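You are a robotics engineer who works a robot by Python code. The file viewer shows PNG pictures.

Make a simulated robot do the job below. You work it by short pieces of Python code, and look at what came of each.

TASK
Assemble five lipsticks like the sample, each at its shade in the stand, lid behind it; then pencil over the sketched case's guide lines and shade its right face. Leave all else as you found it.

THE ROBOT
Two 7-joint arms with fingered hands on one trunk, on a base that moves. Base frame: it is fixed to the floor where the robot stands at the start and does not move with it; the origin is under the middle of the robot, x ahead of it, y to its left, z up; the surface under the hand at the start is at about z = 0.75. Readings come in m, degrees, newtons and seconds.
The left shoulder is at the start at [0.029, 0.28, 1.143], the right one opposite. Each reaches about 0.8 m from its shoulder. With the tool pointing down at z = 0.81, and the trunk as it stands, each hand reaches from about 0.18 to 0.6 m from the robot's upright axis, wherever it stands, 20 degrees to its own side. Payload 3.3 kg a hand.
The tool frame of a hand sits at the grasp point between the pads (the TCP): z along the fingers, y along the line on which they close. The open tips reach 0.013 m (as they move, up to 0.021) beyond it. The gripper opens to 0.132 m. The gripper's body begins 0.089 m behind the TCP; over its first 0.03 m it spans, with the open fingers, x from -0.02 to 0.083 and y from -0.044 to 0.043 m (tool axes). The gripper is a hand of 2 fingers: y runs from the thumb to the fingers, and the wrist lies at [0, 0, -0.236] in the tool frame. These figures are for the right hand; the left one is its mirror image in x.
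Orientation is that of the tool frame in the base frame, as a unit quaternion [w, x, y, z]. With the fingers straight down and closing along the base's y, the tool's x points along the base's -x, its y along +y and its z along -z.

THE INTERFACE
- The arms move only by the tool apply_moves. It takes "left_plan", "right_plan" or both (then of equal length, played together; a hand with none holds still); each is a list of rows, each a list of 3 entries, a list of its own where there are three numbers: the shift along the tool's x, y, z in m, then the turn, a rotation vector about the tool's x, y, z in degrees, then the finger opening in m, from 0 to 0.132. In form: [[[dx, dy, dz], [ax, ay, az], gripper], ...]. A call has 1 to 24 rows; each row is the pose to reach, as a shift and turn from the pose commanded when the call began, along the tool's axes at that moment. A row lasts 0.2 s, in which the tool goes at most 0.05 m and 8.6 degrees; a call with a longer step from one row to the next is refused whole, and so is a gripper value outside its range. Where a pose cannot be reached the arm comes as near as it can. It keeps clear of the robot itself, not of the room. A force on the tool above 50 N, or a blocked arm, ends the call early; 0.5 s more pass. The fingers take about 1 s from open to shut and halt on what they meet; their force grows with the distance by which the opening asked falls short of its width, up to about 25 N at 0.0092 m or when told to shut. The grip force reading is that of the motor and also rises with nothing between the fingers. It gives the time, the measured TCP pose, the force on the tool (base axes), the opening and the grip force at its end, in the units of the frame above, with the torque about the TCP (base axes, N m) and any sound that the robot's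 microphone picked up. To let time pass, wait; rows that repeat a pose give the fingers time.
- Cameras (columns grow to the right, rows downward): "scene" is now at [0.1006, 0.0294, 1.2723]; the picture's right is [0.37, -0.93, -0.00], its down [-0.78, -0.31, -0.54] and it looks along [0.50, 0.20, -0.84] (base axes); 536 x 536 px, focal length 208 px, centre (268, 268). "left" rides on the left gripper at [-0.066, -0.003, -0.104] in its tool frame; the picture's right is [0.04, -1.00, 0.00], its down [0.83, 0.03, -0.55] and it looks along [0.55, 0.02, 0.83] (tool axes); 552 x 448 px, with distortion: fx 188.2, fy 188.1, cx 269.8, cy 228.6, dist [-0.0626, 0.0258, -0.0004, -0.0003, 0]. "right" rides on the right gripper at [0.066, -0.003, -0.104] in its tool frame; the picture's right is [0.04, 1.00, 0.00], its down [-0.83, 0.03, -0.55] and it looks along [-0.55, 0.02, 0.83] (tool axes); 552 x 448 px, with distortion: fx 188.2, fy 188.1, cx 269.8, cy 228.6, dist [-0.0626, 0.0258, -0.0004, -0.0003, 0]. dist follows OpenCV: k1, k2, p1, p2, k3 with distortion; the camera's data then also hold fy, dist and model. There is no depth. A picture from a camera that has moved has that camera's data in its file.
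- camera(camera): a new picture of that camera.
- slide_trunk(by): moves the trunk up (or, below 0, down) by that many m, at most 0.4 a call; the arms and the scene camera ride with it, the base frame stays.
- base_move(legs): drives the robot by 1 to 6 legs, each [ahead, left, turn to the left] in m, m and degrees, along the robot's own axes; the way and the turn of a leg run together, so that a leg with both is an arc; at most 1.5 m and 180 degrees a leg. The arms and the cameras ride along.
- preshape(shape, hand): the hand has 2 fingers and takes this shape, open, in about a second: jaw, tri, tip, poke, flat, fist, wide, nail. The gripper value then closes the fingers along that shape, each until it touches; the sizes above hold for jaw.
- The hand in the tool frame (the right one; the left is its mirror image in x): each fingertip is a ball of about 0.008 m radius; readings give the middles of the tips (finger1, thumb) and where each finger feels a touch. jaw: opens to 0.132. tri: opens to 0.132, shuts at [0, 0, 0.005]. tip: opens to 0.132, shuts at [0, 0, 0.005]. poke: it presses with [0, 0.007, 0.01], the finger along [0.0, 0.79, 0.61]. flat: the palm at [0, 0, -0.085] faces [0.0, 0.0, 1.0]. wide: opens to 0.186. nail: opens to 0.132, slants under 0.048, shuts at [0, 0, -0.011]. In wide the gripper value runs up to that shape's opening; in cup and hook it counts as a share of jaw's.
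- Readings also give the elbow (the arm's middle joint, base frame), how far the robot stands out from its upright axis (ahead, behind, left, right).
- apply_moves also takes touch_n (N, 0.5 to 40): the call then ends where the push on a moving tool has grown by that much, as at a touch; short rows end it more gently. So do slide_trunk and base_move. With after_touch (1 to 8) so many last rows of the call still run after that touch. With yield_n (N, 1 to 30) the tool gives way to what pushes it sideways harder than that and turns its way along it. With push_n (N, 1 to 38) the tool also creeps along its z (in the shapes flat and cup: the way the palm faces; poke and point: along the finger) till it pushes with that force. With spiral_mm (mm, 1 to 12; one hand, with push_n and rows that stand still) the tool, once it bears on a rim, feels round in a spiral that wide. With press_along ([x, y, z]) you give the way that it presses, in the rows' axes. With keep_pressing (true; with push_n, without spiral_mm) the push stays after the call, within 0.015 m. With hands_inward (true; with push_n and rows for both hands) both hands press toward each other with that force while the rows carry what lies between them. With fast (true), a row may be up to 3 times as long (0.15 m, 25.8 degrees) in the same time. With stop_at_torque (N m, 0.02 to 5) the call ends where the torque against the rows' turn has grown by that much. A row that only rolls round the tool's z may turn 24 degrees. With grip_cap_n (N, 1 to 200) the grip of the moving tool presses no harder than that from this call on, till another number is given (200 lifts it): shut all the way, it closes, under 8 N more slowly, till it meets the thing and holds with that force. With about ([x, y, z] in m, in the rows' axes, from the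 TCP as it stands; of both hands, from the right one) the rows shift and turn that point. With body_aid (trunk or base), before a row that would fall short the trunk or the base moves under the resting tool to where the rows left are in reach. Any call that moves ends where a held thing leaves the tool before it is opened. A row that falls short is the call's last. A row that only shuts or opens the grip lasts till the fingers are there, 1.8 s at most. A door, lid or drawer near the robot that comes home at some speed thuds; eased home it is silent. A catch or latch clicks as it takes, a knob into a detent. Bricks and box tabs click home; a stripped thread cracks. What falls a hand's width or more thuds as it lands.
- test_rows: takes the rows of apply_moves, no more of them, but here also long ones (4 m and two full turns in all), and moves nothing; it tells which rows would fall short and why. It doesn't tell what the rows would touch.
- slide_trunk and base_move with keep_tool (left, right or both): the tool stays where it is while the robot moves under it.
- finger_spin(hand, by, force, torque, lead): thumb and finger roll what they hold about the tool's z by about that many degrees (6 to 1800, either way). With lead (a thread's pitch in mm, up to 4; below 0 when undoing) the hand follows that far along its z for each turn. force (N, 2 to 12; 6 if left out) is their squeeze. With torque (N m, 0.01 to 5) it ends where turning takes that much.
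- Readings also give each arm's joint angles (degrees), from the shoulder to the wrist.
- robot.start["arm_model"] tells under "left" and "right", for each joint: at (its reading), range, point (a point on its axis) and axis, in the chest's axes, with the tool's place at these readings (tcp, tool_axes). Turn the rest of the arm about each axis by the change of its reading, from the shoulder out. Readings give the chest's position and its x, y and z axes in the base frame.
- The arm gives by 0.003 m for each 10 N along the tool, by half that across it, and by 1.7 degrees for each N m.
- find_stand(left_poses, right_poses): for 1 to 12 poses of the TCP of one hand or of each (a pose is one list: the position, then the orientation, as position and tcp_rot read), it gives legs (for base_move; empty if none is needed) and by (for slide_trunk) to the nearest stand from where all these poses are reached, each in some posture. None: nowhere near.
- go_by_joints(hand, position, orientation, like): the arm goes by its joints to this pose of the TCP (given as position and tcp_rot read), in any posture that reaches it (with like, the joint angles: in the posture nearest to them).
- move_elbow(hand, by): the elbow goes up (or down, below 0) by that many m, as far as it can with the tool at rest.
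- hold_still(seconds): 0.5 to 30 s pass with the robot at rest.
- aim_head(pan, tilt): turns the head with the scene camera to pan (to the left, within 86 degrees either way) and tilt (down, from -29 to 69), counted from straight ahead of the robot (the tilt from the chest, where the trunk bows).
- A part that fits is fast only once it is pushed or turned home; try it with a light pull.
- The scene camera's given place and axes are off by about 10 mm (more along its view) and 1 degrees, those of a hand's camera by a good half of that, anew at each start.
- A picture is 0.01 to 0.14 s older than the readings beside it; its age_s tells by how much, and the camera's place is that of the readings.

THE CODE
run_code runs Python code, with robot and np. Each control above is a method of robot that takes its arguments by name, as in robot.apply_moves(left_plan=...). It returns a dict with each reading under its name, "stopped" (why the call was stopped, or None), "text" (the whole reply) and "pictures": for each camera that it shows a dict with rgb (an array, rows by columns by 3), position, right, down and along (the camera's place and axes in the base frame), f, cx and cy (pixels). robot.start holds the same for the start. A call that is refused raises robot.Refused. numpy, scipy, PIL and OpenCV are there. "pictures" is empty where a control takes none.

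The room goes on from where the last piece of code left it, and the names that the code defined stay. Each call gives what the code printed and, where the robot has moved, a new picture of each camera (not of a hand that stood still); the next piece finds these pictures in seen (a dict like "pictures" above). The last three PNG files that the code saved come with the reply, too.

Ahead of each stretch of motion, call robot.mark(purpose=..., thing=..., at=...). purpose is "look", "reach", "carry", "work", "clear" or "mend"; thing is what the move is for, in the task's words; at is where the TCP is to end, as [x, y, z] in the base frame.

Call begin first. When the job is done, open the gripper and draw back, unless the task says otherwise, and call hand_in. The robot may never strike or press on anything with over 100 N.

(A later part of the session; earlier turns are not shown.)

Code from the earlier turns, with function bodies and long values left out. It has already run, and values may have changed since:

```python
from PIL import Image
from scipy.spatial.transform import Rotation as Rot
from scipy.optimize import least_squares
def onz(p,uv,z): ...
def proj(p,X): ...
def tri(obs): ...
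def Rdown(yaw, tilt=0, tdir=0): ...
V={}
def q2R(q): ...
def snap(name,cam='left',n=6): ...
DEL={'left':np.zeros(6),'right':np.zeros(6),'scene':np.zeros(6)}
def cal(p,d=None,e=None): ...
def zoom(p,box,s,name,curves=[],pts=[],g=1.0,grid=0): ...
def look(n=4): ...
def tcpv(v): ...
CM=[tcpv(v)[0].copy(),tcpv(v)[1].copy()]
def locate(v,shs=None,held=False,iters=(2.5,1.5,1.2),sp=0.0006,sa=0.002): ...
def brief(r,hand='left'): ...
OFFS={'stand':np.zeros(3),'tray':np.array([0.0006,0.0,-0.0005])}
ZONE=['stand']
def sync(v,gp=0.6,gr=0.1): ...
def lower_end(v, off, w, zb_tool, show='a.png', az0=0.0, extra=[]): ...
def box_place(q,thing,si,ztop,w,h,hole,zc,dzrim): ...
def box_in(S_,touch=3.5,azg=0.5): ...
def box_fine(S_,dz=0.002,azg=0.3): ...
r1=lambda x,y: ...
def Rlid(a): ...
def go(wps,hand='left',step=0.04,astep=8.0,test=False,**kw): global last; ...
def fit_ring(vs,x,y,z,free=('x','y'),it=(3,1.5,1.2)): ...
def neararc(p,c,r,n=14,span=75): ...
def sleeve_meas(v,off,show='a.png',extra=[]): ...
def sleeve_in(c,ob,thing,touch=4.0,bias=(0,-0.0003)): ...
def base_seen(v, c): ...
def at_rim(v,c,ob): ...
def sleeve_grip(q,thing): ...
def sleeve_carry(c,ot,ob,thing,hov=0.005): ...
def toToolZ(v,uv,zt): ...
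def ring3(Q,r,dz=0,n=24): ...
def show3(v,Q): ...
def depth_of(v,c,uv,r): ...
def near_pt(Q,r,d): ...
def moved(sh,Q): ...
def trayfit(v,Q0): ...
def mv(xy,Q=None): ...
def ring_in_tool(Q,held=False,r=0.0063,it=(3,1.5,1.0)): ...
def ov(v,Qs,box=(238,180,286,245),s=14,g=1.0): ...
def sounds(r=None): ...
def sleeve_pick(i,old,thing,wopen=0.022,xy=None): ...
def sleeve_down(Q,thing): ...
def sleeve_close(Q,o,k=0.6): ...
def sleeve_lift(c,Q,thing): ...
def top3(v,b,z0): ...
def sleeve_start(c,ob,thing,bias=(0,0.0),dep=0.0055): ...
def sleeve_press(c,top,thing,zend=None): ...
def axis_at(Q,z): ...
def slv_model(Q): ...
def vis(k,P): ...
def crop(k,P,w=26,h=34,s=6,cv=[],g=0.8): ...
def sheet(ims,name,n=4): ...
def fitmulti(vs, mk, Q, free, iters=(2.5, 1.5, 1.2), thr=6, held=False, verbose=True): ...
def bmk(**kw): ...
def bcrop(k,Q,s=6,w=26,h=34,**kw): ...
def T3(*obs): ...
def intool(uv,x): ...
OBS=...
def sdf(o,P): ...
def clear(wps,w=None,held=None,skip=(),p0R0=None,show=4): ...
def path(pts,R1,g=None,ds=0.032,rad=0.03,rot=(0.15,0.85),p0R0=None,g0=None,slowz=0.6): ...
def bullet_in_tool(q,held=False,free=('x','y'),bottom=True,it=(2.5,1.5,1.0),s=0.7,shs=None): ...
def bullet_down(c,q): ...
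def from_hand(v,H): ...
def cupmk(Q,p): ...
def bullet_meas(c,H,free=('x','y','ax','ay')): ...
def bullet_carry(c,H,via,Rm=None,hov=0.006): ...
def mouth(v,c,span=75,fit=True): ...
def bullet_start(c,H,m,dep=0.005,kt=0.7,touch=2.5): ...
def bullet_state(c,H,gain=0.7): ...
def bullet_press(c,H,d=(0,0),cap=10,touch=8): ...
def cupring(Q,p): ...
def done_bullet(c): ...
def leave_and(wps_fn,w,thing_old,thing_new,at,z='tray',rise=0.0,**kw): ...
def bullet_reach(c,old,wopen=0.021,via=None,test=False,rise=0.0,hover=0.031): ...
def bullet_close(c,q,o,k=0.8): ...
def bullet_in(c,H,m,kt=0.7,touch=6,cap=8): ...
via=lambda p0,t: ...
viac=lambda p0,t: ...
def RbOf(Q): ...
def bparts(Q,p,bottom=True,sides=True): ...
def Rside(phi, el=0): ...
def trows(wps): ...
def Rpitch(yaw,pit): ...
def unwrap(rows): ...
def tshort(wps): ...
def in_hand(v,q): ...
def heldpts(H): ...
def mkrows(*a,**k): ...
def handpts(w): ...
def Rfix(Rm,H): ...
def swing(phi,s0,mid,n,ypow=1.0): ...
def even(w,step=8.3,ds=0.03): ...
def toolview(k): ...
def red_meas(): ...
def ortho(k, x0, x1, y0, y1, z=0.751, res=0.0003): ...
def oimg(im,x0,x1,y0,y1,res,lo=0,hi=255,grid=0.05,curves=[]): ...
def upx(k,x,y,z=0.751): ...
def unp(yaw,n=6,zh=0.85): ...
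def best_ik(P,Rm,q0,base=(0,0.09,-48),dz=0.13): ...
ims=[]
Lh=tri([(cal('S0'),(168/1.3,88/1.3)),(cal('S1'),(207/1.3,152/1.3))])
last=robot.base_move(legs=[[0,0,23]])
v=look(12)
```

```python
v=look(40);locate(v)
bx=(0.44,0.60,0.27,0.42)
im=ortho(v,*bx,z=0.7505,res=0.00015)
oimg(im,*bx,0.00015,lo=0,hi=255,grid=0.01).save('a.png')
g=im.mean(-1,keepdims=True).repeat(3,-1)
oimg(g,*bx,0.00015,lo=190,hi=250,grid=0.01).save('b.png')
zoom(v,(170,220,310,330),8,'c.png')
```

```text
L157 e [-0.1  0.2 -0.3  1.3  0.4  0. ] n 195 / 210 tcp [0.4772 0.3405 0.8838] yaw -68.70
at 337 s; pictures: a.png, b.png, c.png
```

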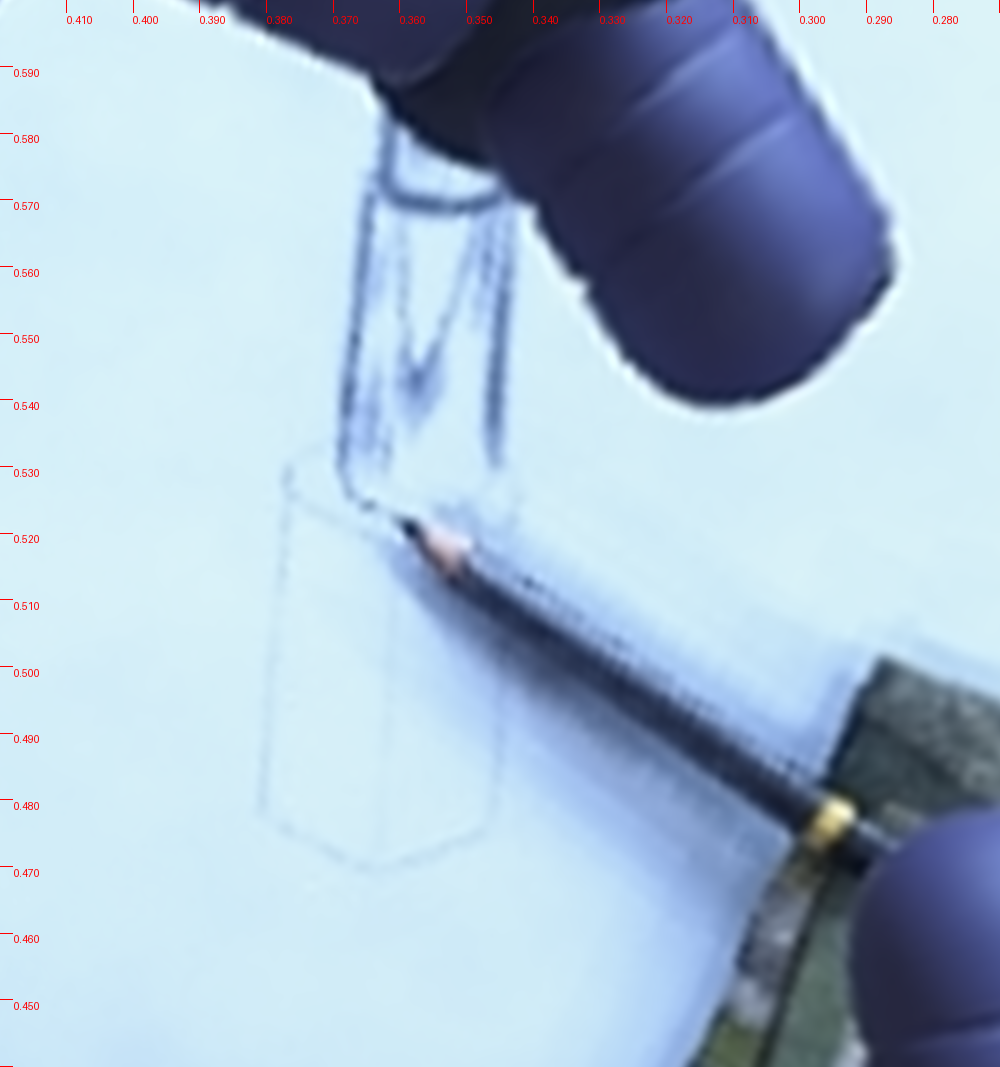

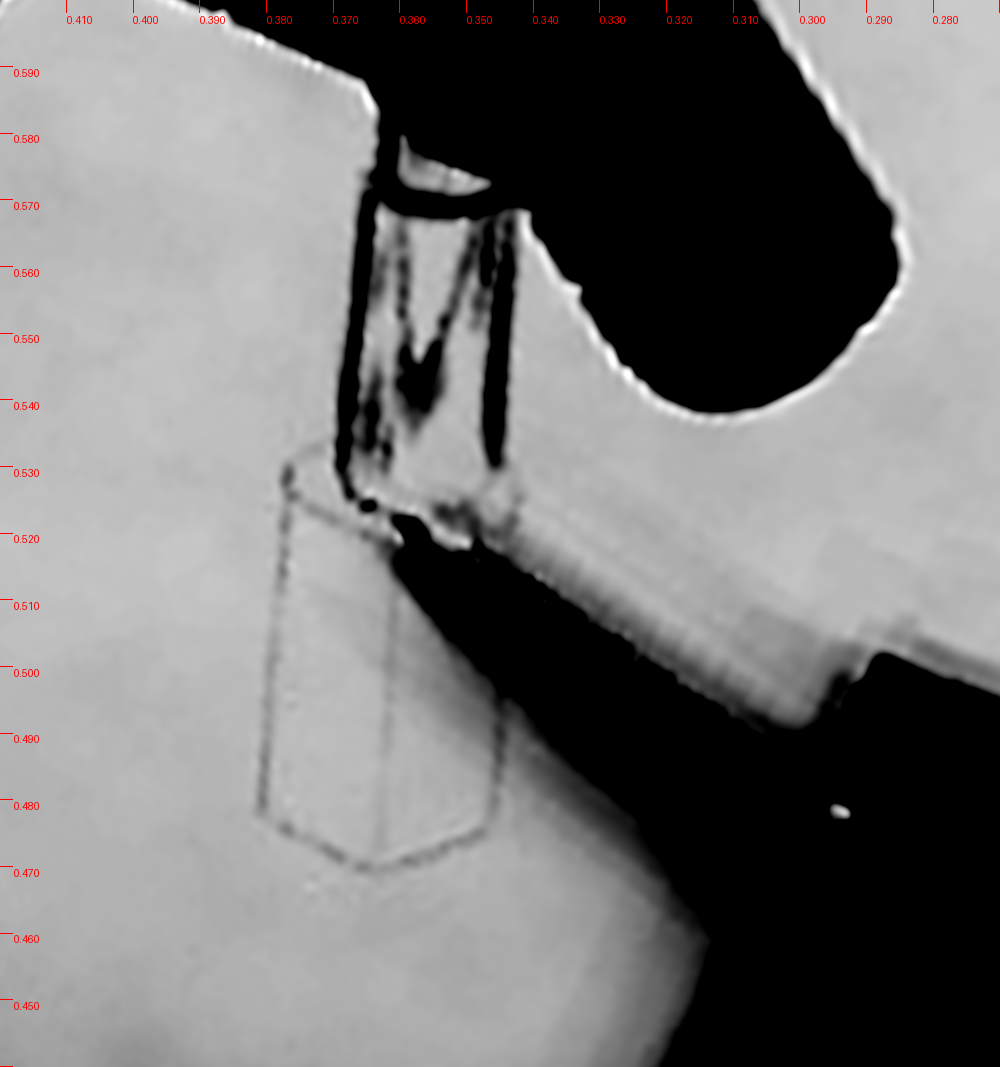

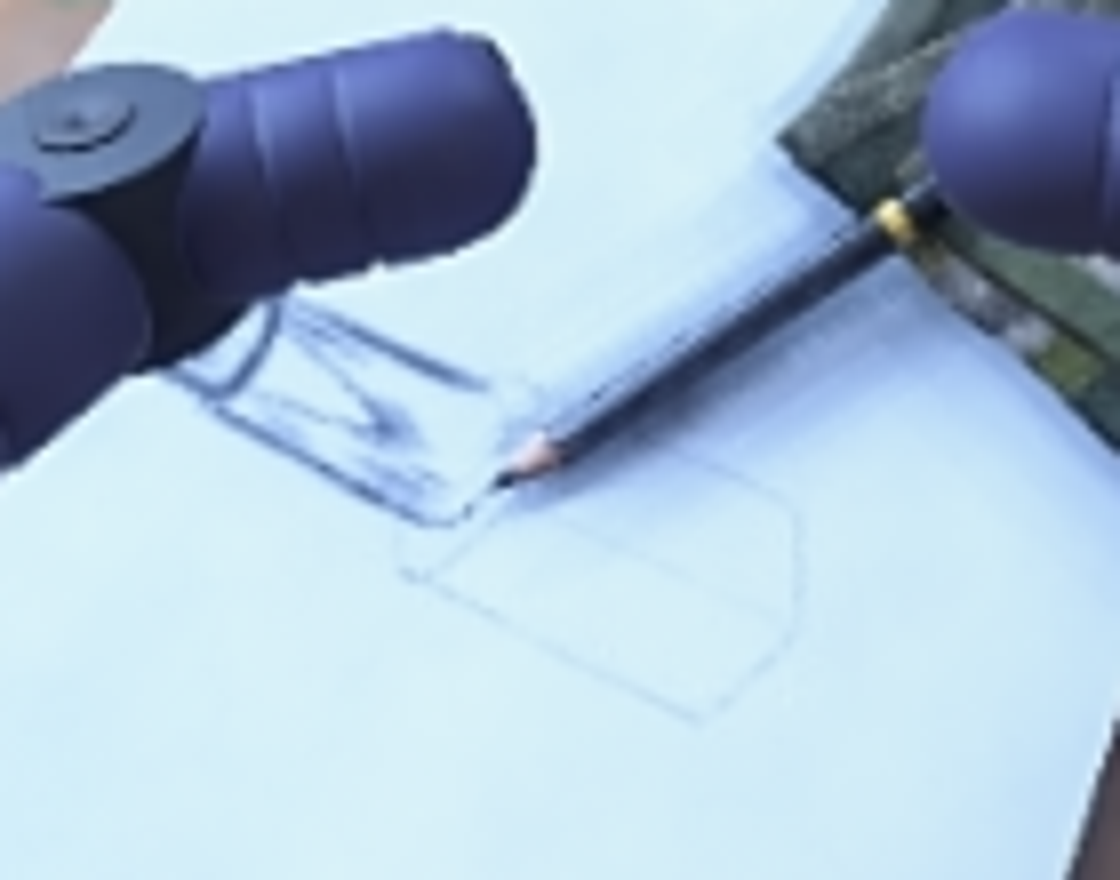

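```python
t_,R_=tcpv(v);CM[0]=t_.copy();CM[1]=R_.copy()
print(np.degrees(Rot.from_matrix(R_@q2R(last['left_tcp_rot']).T).as_rotvec()), np.degrees(Rot.from_matrix(R_@Rpitch(291.5,62).T).as_rotvec()))
p=cal(v)
print('tip',onz(p,[170+497/8-.5,220+486/8-.5],0.751),'band',onz(p,[170+897/8-.5,220+221/8-.5],0.7646))
q0=np.array(last['left_joint angles']);B=(0,0.09,-24.3)
for nm,P,Rm in [('grasp',(0.499,0.335,0.75),Rdown(231)),('pre',(0.499,0.335,0.80),Rdown(231))]+[('draw%d/%d'%(ph,pi),(0.50,0.35,0.785),Rpitch(ph,pi)) for ph in (280,290,300,310,320) for pi in (60,70)]:
    q,e,m=best_ik(P,Rm,q0,B,0.13);print(nm,q.round(0),round(e,1),round(m,1))
print(OBS.keys())
```

```text
[ 0.0905  0.0361 -0.0355] [ 0.0525 -0.1271  0.0538]
tip [0.5214 0.3597 0.751 ] band [0.4748 0.3012 0.7646]
grasp [ 60.  52. -91.  75. -58. -12.  95.] 0.0 25.9
pre [  71.   56. -100.   85.  -62.   -9.  103.] 0.0 22.2
draw280/60 [ 24.  56. -57.  38. -35.  61. 103.] 0.0 35.9
draw280/70 [ 25.  43. -69.  12.  -0.  86. 129.] 3.9 9.6
draw290/60 [  2.  55. -23.  53. -40.  44. 103.] 0.0 44.0
draw290/70 [ 12.  50. -42.  35. -28.  66. 106.] 0.0 32.6
draw300/60 [-13.  50.  -5.  67. -34.  31. 109.] 0.0 50.0
draw300/70 [ -6.  47. -11.  51. -35.  49. 102.] 0.0 48.8
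draw310/60 [-23.  50.  -6.  79. -14.  23. 123.] 0.0 43.2
draw310/70 [-18.  41.  -0.  66. -23.  37. 110.] 0.0 47.8
draw320/60 [-25.  53. -19.  86.   9.  12. 135.] 0.0 36.6
draw320/70 [-25.  35.   3.  76. -13.  28. 114.] 0.0 41.3
dict_keys(['sample', 'sampleS', 'sampleB', 'sharp', 'sharpT', 'crank', 'rack', 'stand', 'table', 'sre', 'spi', 'sor', 'spu', 'sbr', 'l5', 'l6', 'l7', 'l8', 'l9', 'wpi', 'wbr', 'wor', 'wpu', 'mat', 'cloth', 'wre'])
at 337 s; pictures: none, as the robot has not moved
```

```python
PT=np.array([0.5214,0.3597,0.751]);PB=np.array([0.4748,0.3012,0.7646]);pd=(PB-PT)/np.linalg.norm(PB-PT)
G=PT+pd*0.034;yawG=np.degrees(np.arctan2(pd[1],pd[0]))%360;print(G,yawG)
w=path([np.r_[G[:2],0.83],np.r_[G[:2],0.79]],Rdown(yawG),0.02,rot=(0.0,0.85))
print(len(w));clear(w);go(w,test=True)
```

```text
[0.5006 0.3335 0.7571] 231.45983195522055
12
clear [(21.5, 'cloth'), (42.0, 'table'), (180.1, 'mat'), (191.6, 'sre')]
12 ['every row is in reach', 'left fingertips at the last pose, as now bent (base frame): [[0.518, 0.321, 0.801], [0.483, 0.349, 0.801]]']
at 337 s; pictures: scene
```

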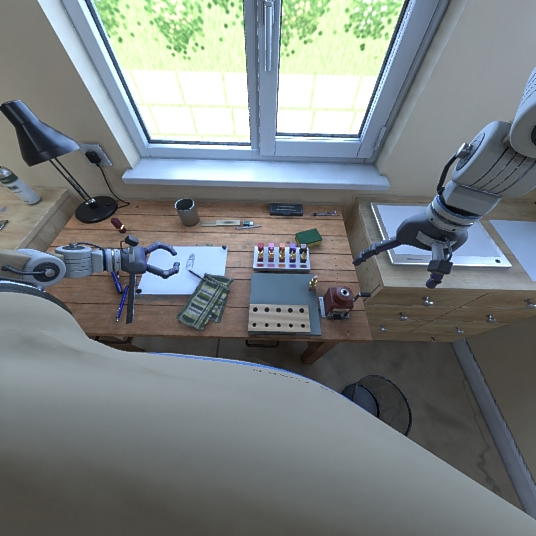

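```python
robot.mark(purpose='reach',thing='pencil',at=[float(G[0]),float(G[1]),0.748])
w=path([np.r_[G[:2],0.825],np.r_[G[:2],0.78]],Rdown(yawG),0.02,rot=(0.0,0.8))
clear(w);go(w);print(last['left_joint angles'],last['left_fingertips'])
v=look(30);print(tcpv(v)[0],CM[0])
zoom(v,(0,0,552,448),2,'a.png',curves=[np.array([PT,PB])])
im=ortho(v,*bx,z=0.7505,res=0.00015)
oimg(im,*bx,0.00015,lo=0,hi=255,grid=0.01).save('b.png')
```

```text
clear [(12.6, 'cloth'), (32.0, 'table'), (177.3, 'mat'), (190.0, 'wre')]
t 339.8 p [0.5004, 0.3336, 0.7792] yaw -128.6 F [-0.5, -0.1, -0.5] w 0.0201 gf 0.2  
[50.0, 52.5, -71.5, 75.2, -68.8, -18.5, 91.2] [[0.0001, 0.0178, -0.0096], [0.0001, -0.0191, -0.0116]]
[0.5001 0.3329 0.7795] [0.5006 0.3335 0.78  ]
at 340 s; pictures: scene, left, a.png, b.png
```

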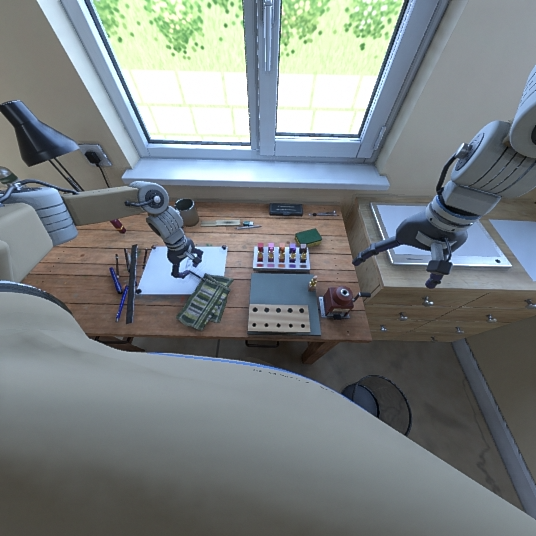

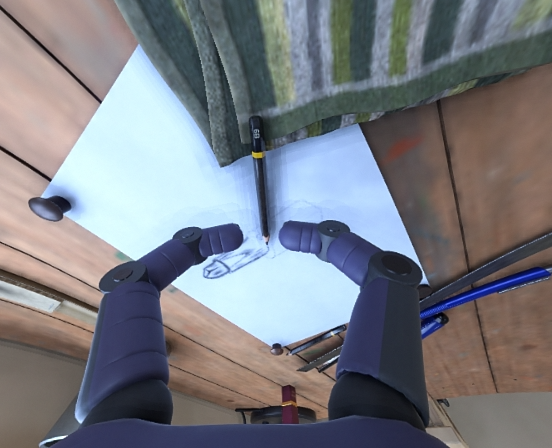

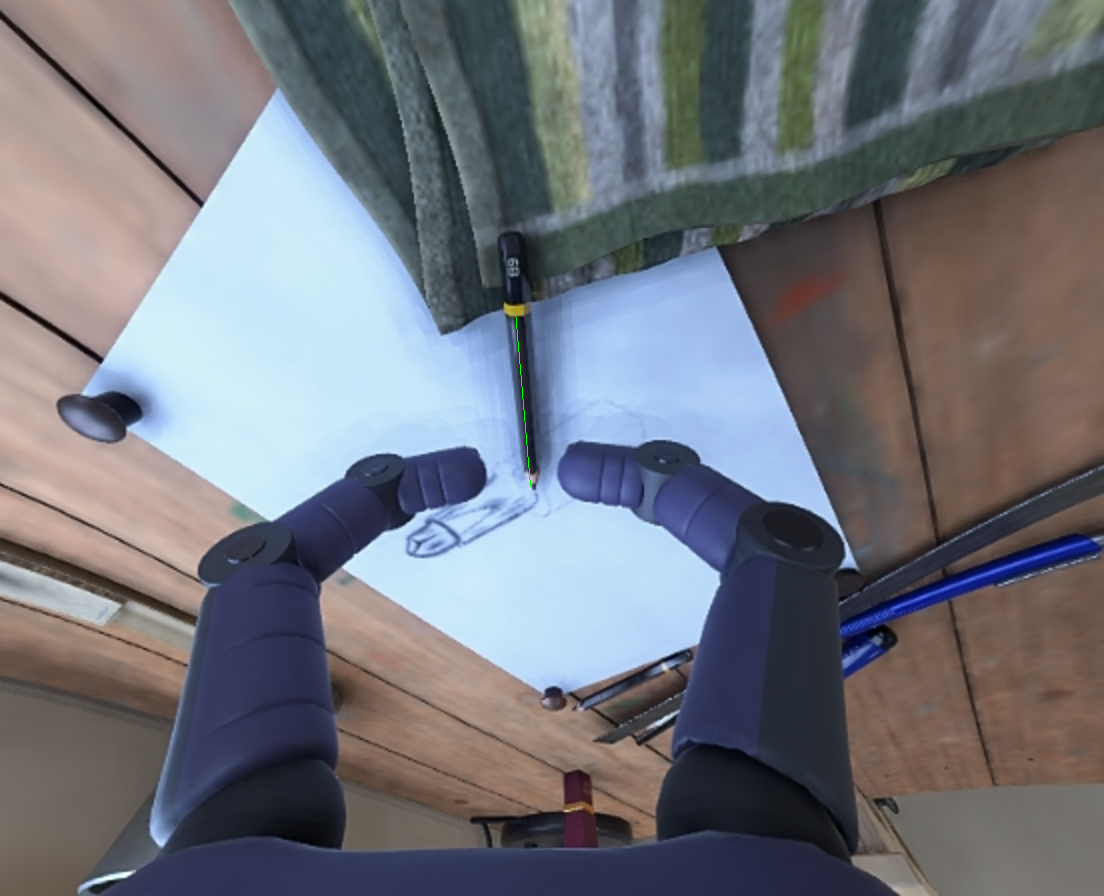

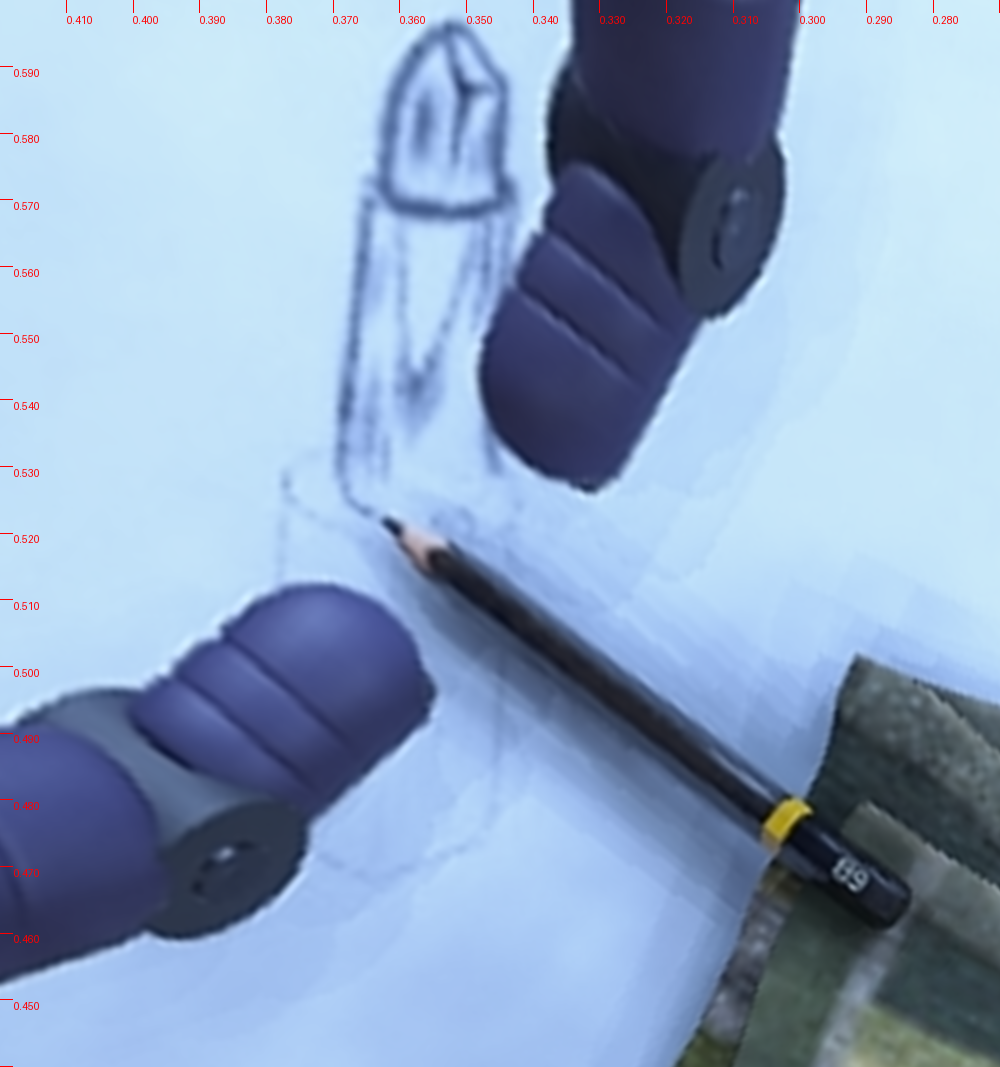

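```python
a=crop('L157',PT,w=14,h=14,s=18);b=crop(v,PT,w=14,h=14,s=18);c=crop('L157',PB,w=14,h=14,s=18);d=crop(v,PB,w=14,h=14,s=18)
I=Image.new('RGB',(1008,1008));I.paste(a,(0,0));I.paste(b,(504,0));I.paste(c,(0,504));I.paste(d,(504,504));I.save('a.png')
for k in ('L157',v):
    for P in (PT,PB):
        u=proj(cal(k),P)[0];print(k,u,[int(u[0]-14),int(u[1]-14)])
```

```text
L157 [231.6311 280.2652] [217, 266]
L157 [281.5861 247.1407] [267, 233]
L158 [265.1387 242.4595] [251, 228]
L158 [257.5463 155.3158] [243, 141]
at 340 s; pictures: a.png
```

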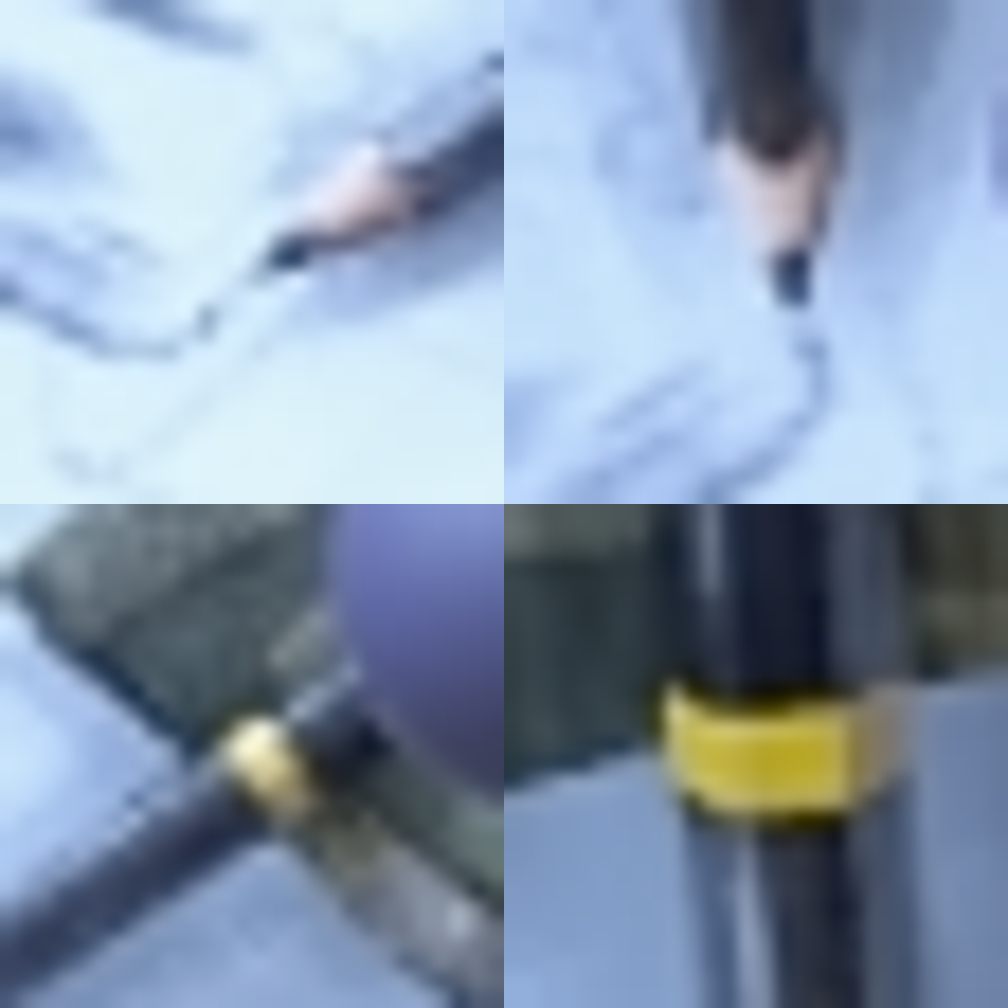

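```python
A,Bv=cal('L157'),cal(v)
print(tri([(A,(231.6,280.05)),(Bv,(266.55,244.3))]))
print(tri([(A,(233.3,279.0)),(Bv,(266.45,241.7))]))
print(tri([(A,(281.4,247.2)),(Bv,(258.3,153.7))]))
print('dot',tri([(A,(217+207/18-.5,266+322/18-.5)),(Bv,(251+(812-504)/18-.5,228+350/18-.5))]))
# register the two views on the drawn lipstick
import cv2
from scipy.ndimage import gaussian_filter, shift as ndshift
def hp(k,b,z=0.7505,res=0.0002):
    g=ortho(k,*b,z=z,res=res).mean(-1);return g/gaussian_filter(g,20)
b2=(0.525,0.568,0.352,0.378)
g1,g2=hp('L157',b2),hp(v,b2)
s=least_squares(lambda x:(ndshift(g2,x,order=3,mode='nearest')-g1)[10:-10,10:-10].ravel(),[0.1,0.1],diff_step=0.01);print('shift px(down,right)',s.x*0.2)
```

```text
(array([0.5203, 0.36  , 0.7544]), [0.2, 0.3])
(array([0.5188, 0.3581, 0.7541]), [0.3, 0.4])
(array([0.4746, 0.3009, 0.7633]), [0.4, 0.9])
dot (array([0.5237, 0.365 , 0.7507]), [0.3, 0.5])
shift px(down,right) [-0.9002  0.2329]
at 340 s; pictures: none, as the robot has not moved
```

```python
Bv=cal(v)
T1=onz(Bv,(266.55,244.3),0.7535);B1=onz(Bv,(258.3,153.7),0.7635);pd=(B1-T1)/np.linalg.norm(B1-T1);print(T1,B1,pd)
PEN0=(T1.copy(),B1.copy())
G=T1+pd*0.035;yawG=np.degrees(np.arctan2(pd[1],pd[0]))%360;print(G,yawG)
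sync(v,1.0)
RG=Rdown(yawG)@Rot.from_euler('x',-3.5,degrees=True).as_matrix()
mid=np.array([0,-0.0006,-0.0106]);tg=lambda z:np.r_[G[:2],z]-RG@mid
robot.mark(purpose='reach',thing='pencil',at=tg(0.7585).tolist())
go([(tg(0.770),RG,0.02,2),(tg(0.7555),RG,0.02,5)],touch_n=2);print(last['left_fingertips'],last['stopped'])
v=look(8);zoom(v,(180,100,360,280),5,'a.png')
```

```text
[0.5205 0.3606 0.7535] [0.474  0.3009 0.7635] [-0.6095 -0.7819  0.1311]
[0.4992 0.3332 0.7581] 232.06534450642022
  off from commanded [-0.47 -0.63 -0.5 ] [-0.23  0.29 -0.01]
t 342.1 p [0.5006, 0.333, 0.7501] yaw -127.8 F [0.0, 0.1, 0.1] w 0.0204 gf 0.1 STOP stopped in row 7 (left hand): the force on the tool changed by as much as w 
[[0.0001, 0.0178, -0.0096], [0.0002, -0.018, -0.0105]] stopped in row 7 (left hand): the force on the tool changed by as much as was asked; the commanded pose now lies on the row's line, as far along as the tool got
at 342 s; pictures: scene, left, a.png
```

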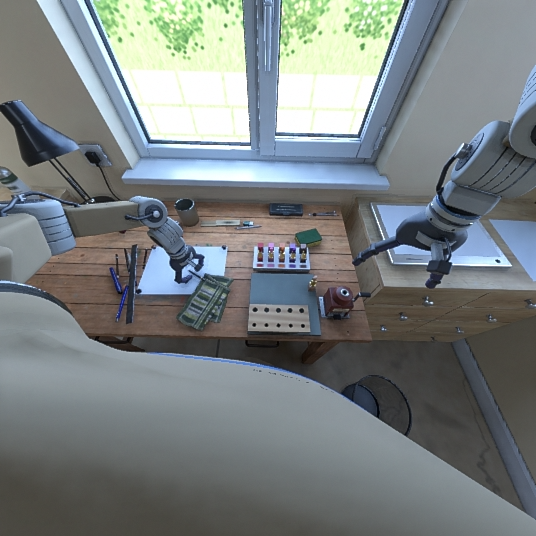

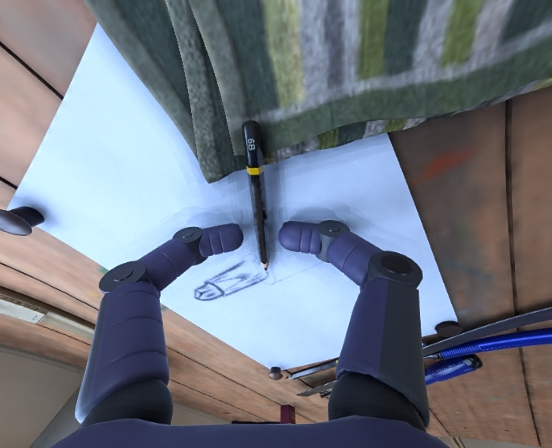

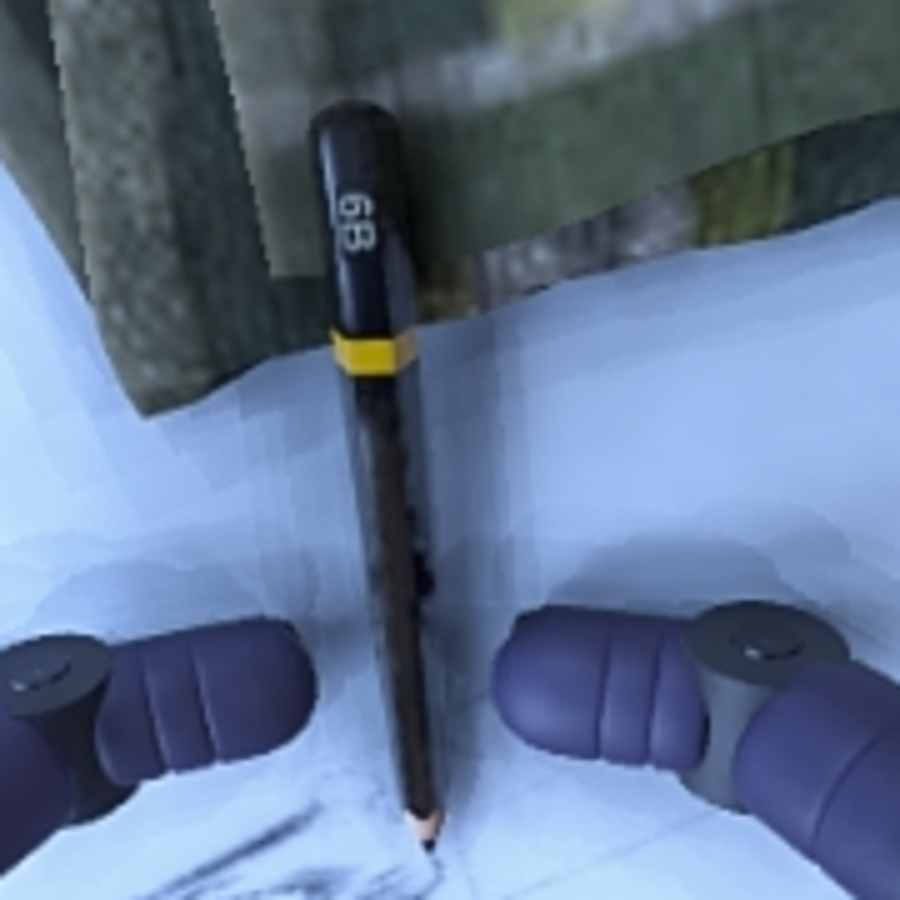

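```python
go([(None,None,None,2),(None,None,0.0),(None,None,0.0)],push_n=2.5,grip_cap_n=5);print(last['left_fingertips'],last['left_gripper_force'],last['left_ft_torque'])
v=look(8);zoom(v,(180,100,360,280),5,'a.png')
```

```text
t 344.0 p [0.5018, 0.3313, 0.7491] yaw -127.8 F [0.3, 0.6, 1.1] w 0.0041 gf 5.0  [[-0.0002, 0.0018, -0.0087], [0.0002, -0.0063, -0.0086]]
[[-0.0001, 0.0082, -0.011], [0.0, -0.0122, -0.0119]] 5.0 [-0.03, 0.0, 0.0]
at 344 s; pictures: scene, left, a.png
```

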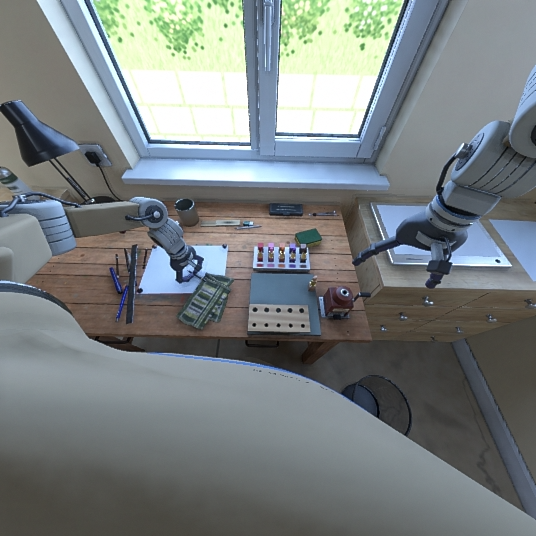

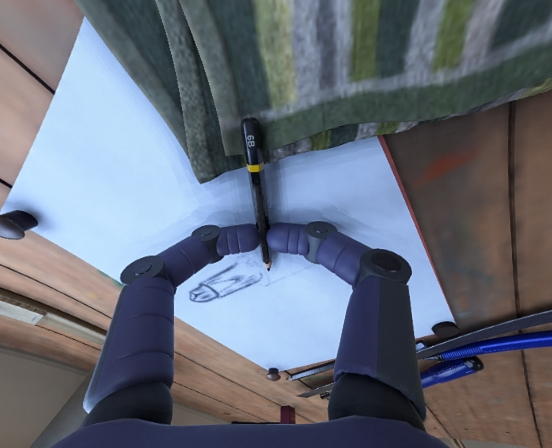

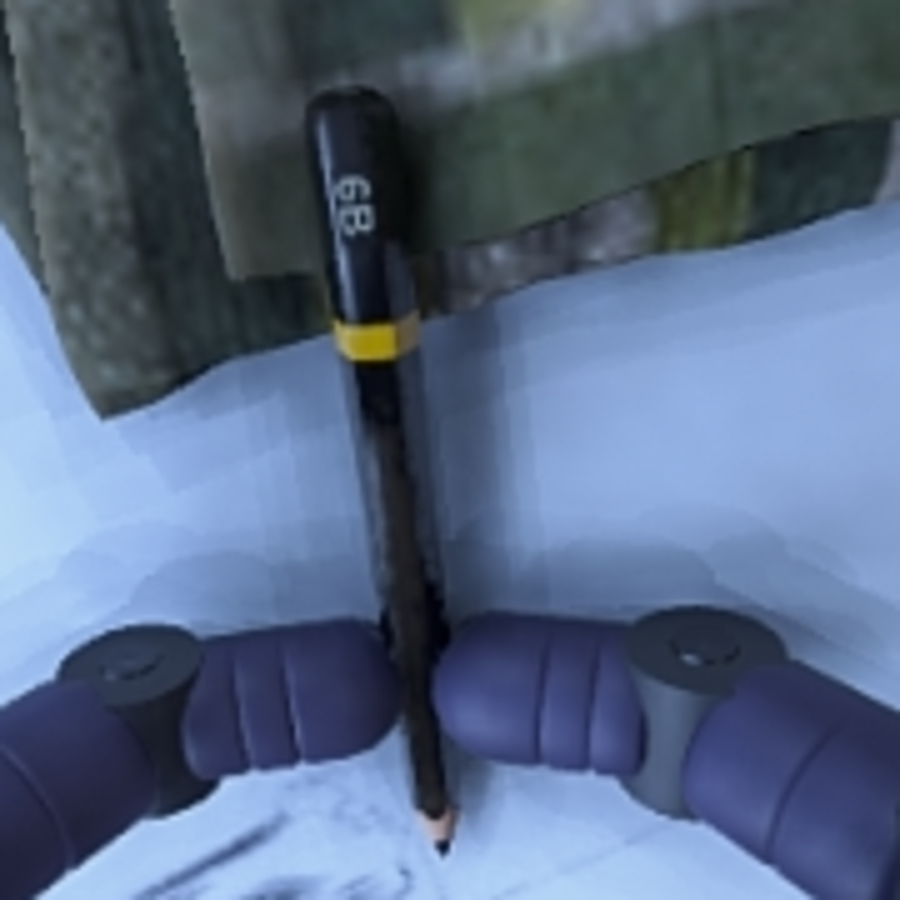

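```python
v=look(20);print(v,tcpv('L159')[0],tcpv(v)[0])
b3=(0.36,0.68,0.17,0.56)
for k,n in (('L159','a.png'),(v,'b.png')):
    oimg(ortho(k,*b3,z=0.7505,res=0.0004),*b3,0.0004,grid=0.02).save(n)
snap('S201','scene',12)
I=Image.new('RGB',(1000,1200));I.paste(zoom(V['S200'],(120,230,245,305),8,None),(0,0));I.paste(zoom(V['S201'],(120,230,245,305),8,None),(0,600));I.save('c.png')
```

```text
L161 [0.5005 0.3322 0.7504] [0.5013 0.3317 0.749 ]
at 344 s; pictures: a.png, b.png, c.png
```

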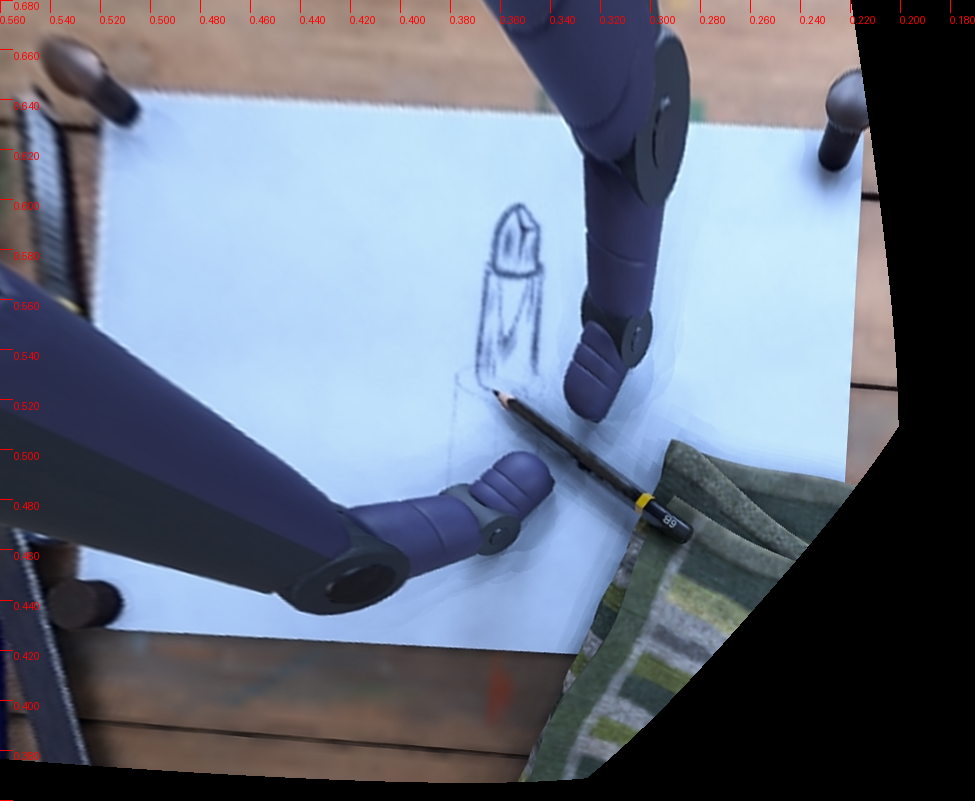

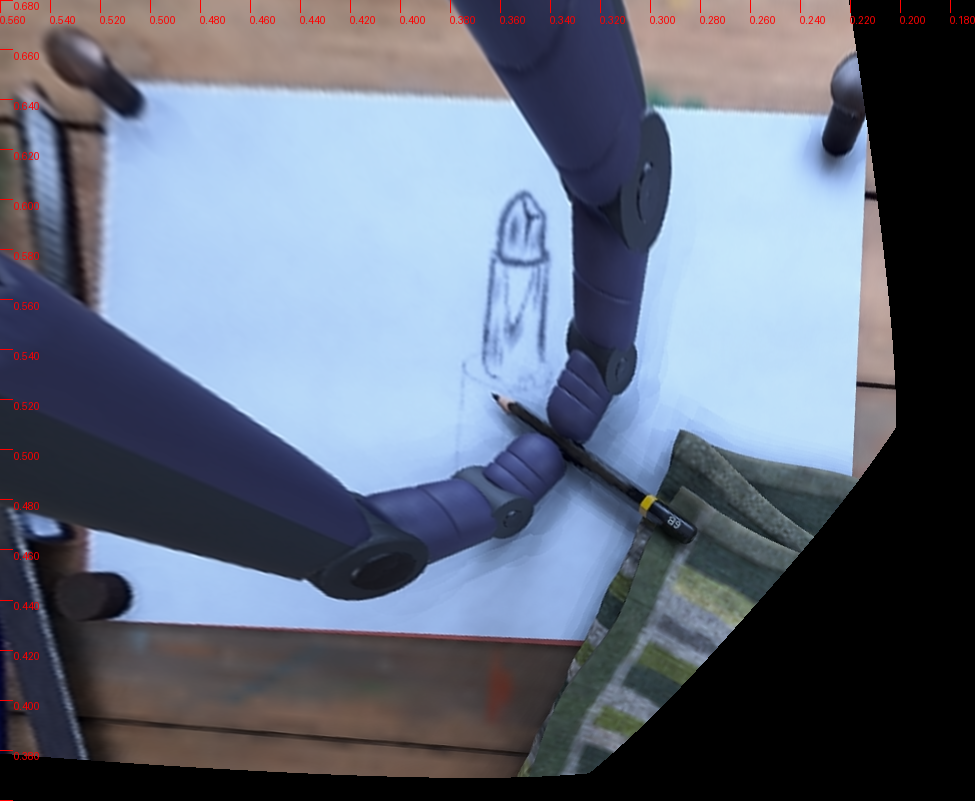

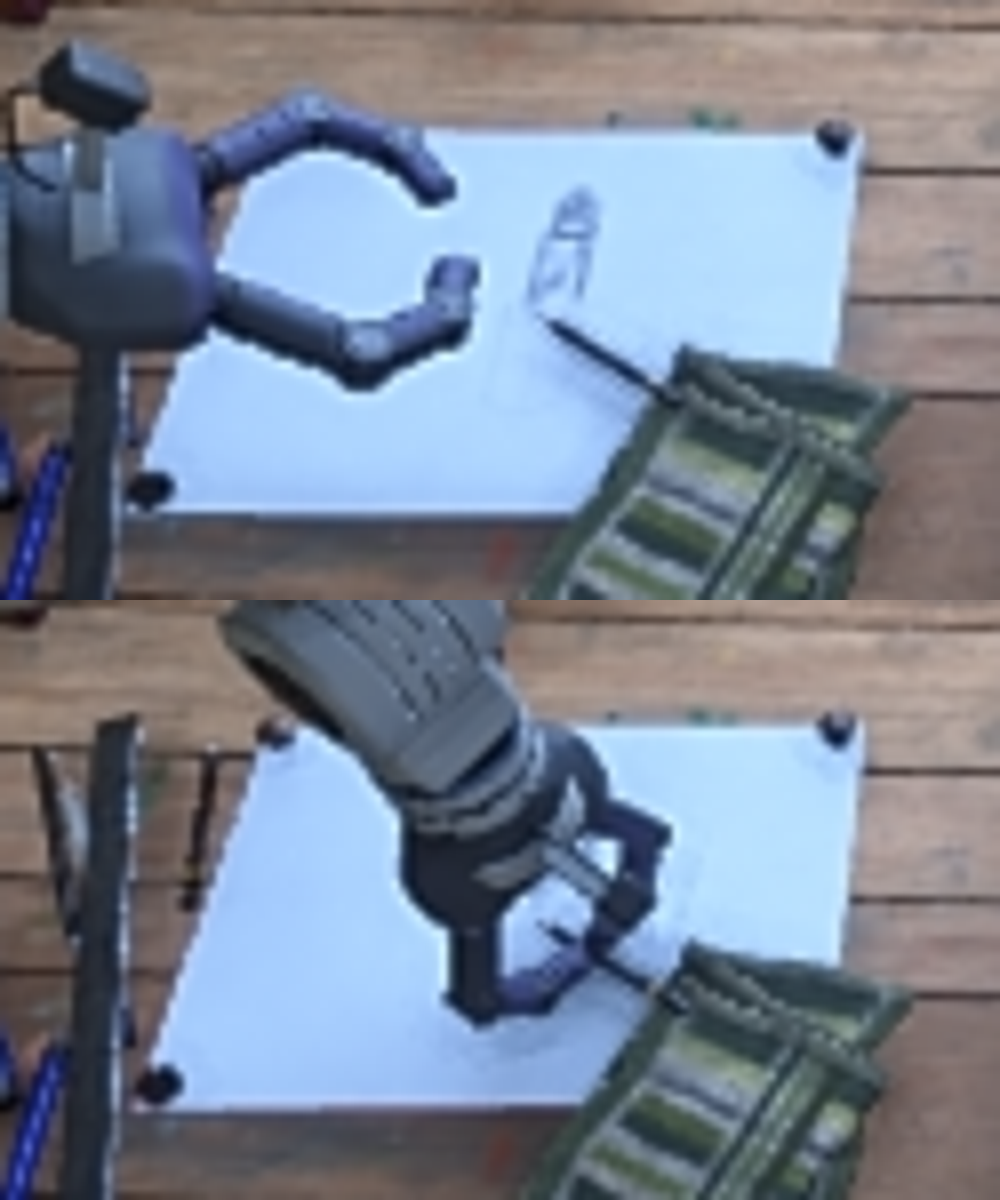

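```python
print(CM[0]);sync(v,1.0)
p0=CM[0].copy()
robot.mark(purpose='carry',thing='pencil',at=(p0+[0,0,0.012]).tolist())
go([(p0+[0,0,0.012],None,0.0,2)]);print(last['left_fingertips'])
go([(None,None,0.0,2)],grip_cap_n=15);print(last['left_fingertips'])
v=look(12);zoom(v,(180,100,360,280),5,'a.png')
```

```text
[0.5002 0.3324 0.7491]
  off from commanded [ 1.16 -0.7  -0.09] [-0.03 -0.15 -0.07]
t 344.7 p [0.5014, 0.333, 0.7616] yaw -127.9 F [0.0, -0.2, 0.7] w 0.0028 gf 4.9  [[0.0012, 0.0012, -0.0068], [0.0009, -0.0051, -0.0066]]
[[-0.0003, 0.0074, -0.0112], [0.0004, -0.0109, -0.0115]]
t 345.6 p [0.5013, 0.3329, 0.7612] yaw -127.9 F [-0.3, 0.2, -0.9] w 0.0003 gf 15.0  [[-0.0007, 0.0009, -0.0045], [-0.0006, -0.0043, -0.0056]]
[[-0.0003, 0.0074, -0.0112], [0.0, -0.01, -0.0119]]
at 346 s; pictures: scene, left, a.png
```

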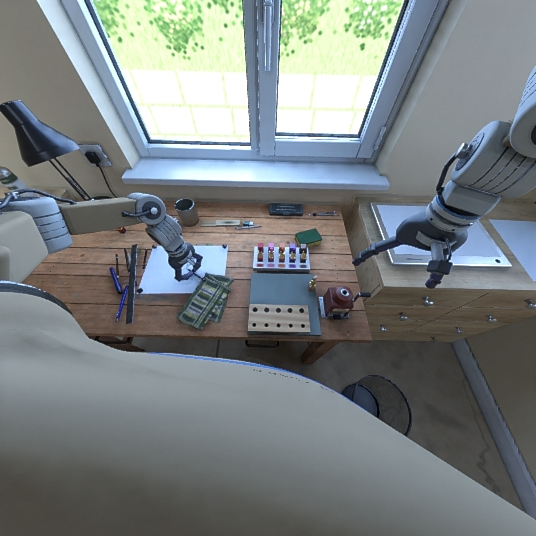

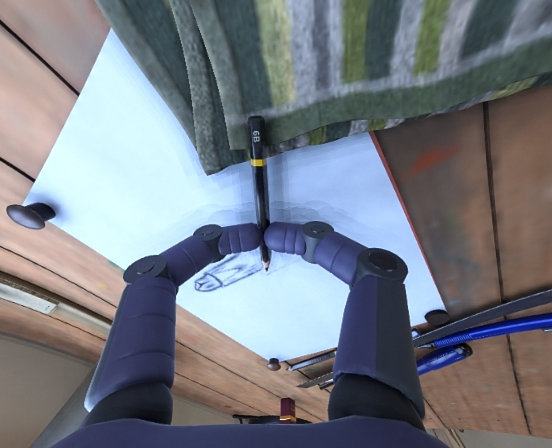

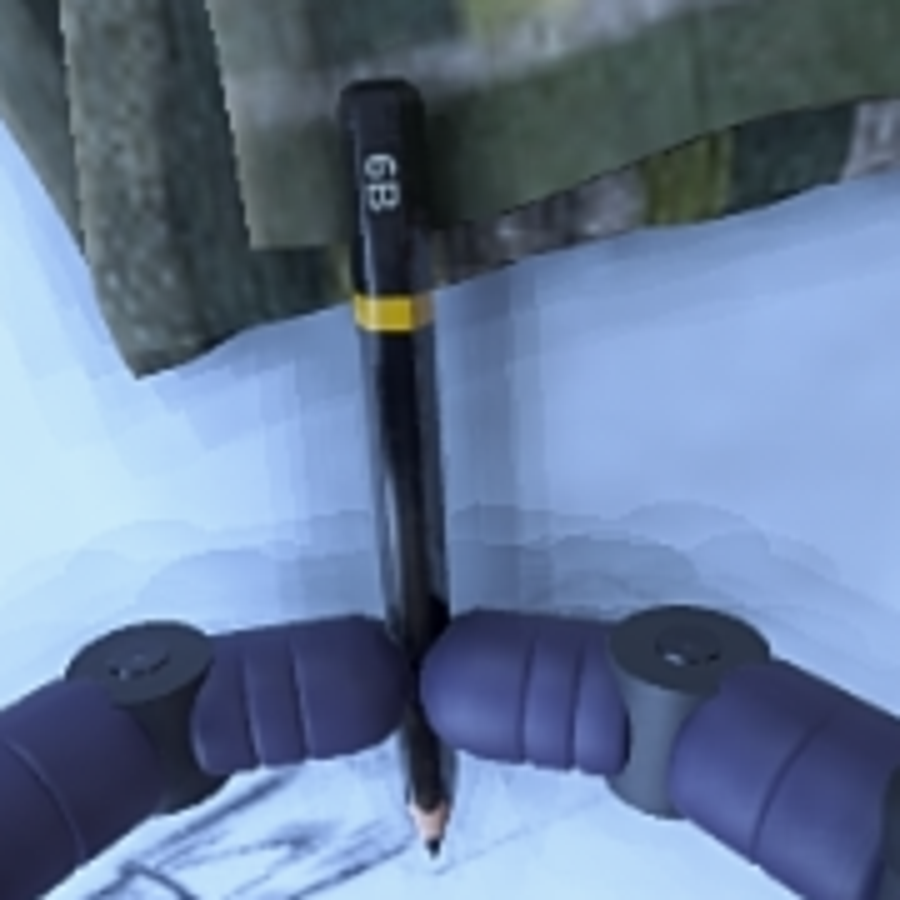

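```python
ks=['L158','L159','L161',v]
I=Image.new('RGB',(1280,1200))
cen={'L158':[(266.5,240),(258,154),(256,122)],'L159':[(266,266),(255,170),(251,126)],'L161':[(268,266),(255,168),(251,124)],v:[(266,266),(259,163),(256,122)]}
for i,k in enumerate(ks):
    for j,u in enumerate(cen[k]):
        I.paste(zoom(k,(u[0]-10,u[1]-12,u[0]+10,u[1]+13),16,None,g=0.6),(320*i,400*j))
I.save('a.png')
```

```text
at 346 s; pictures: a.png
```

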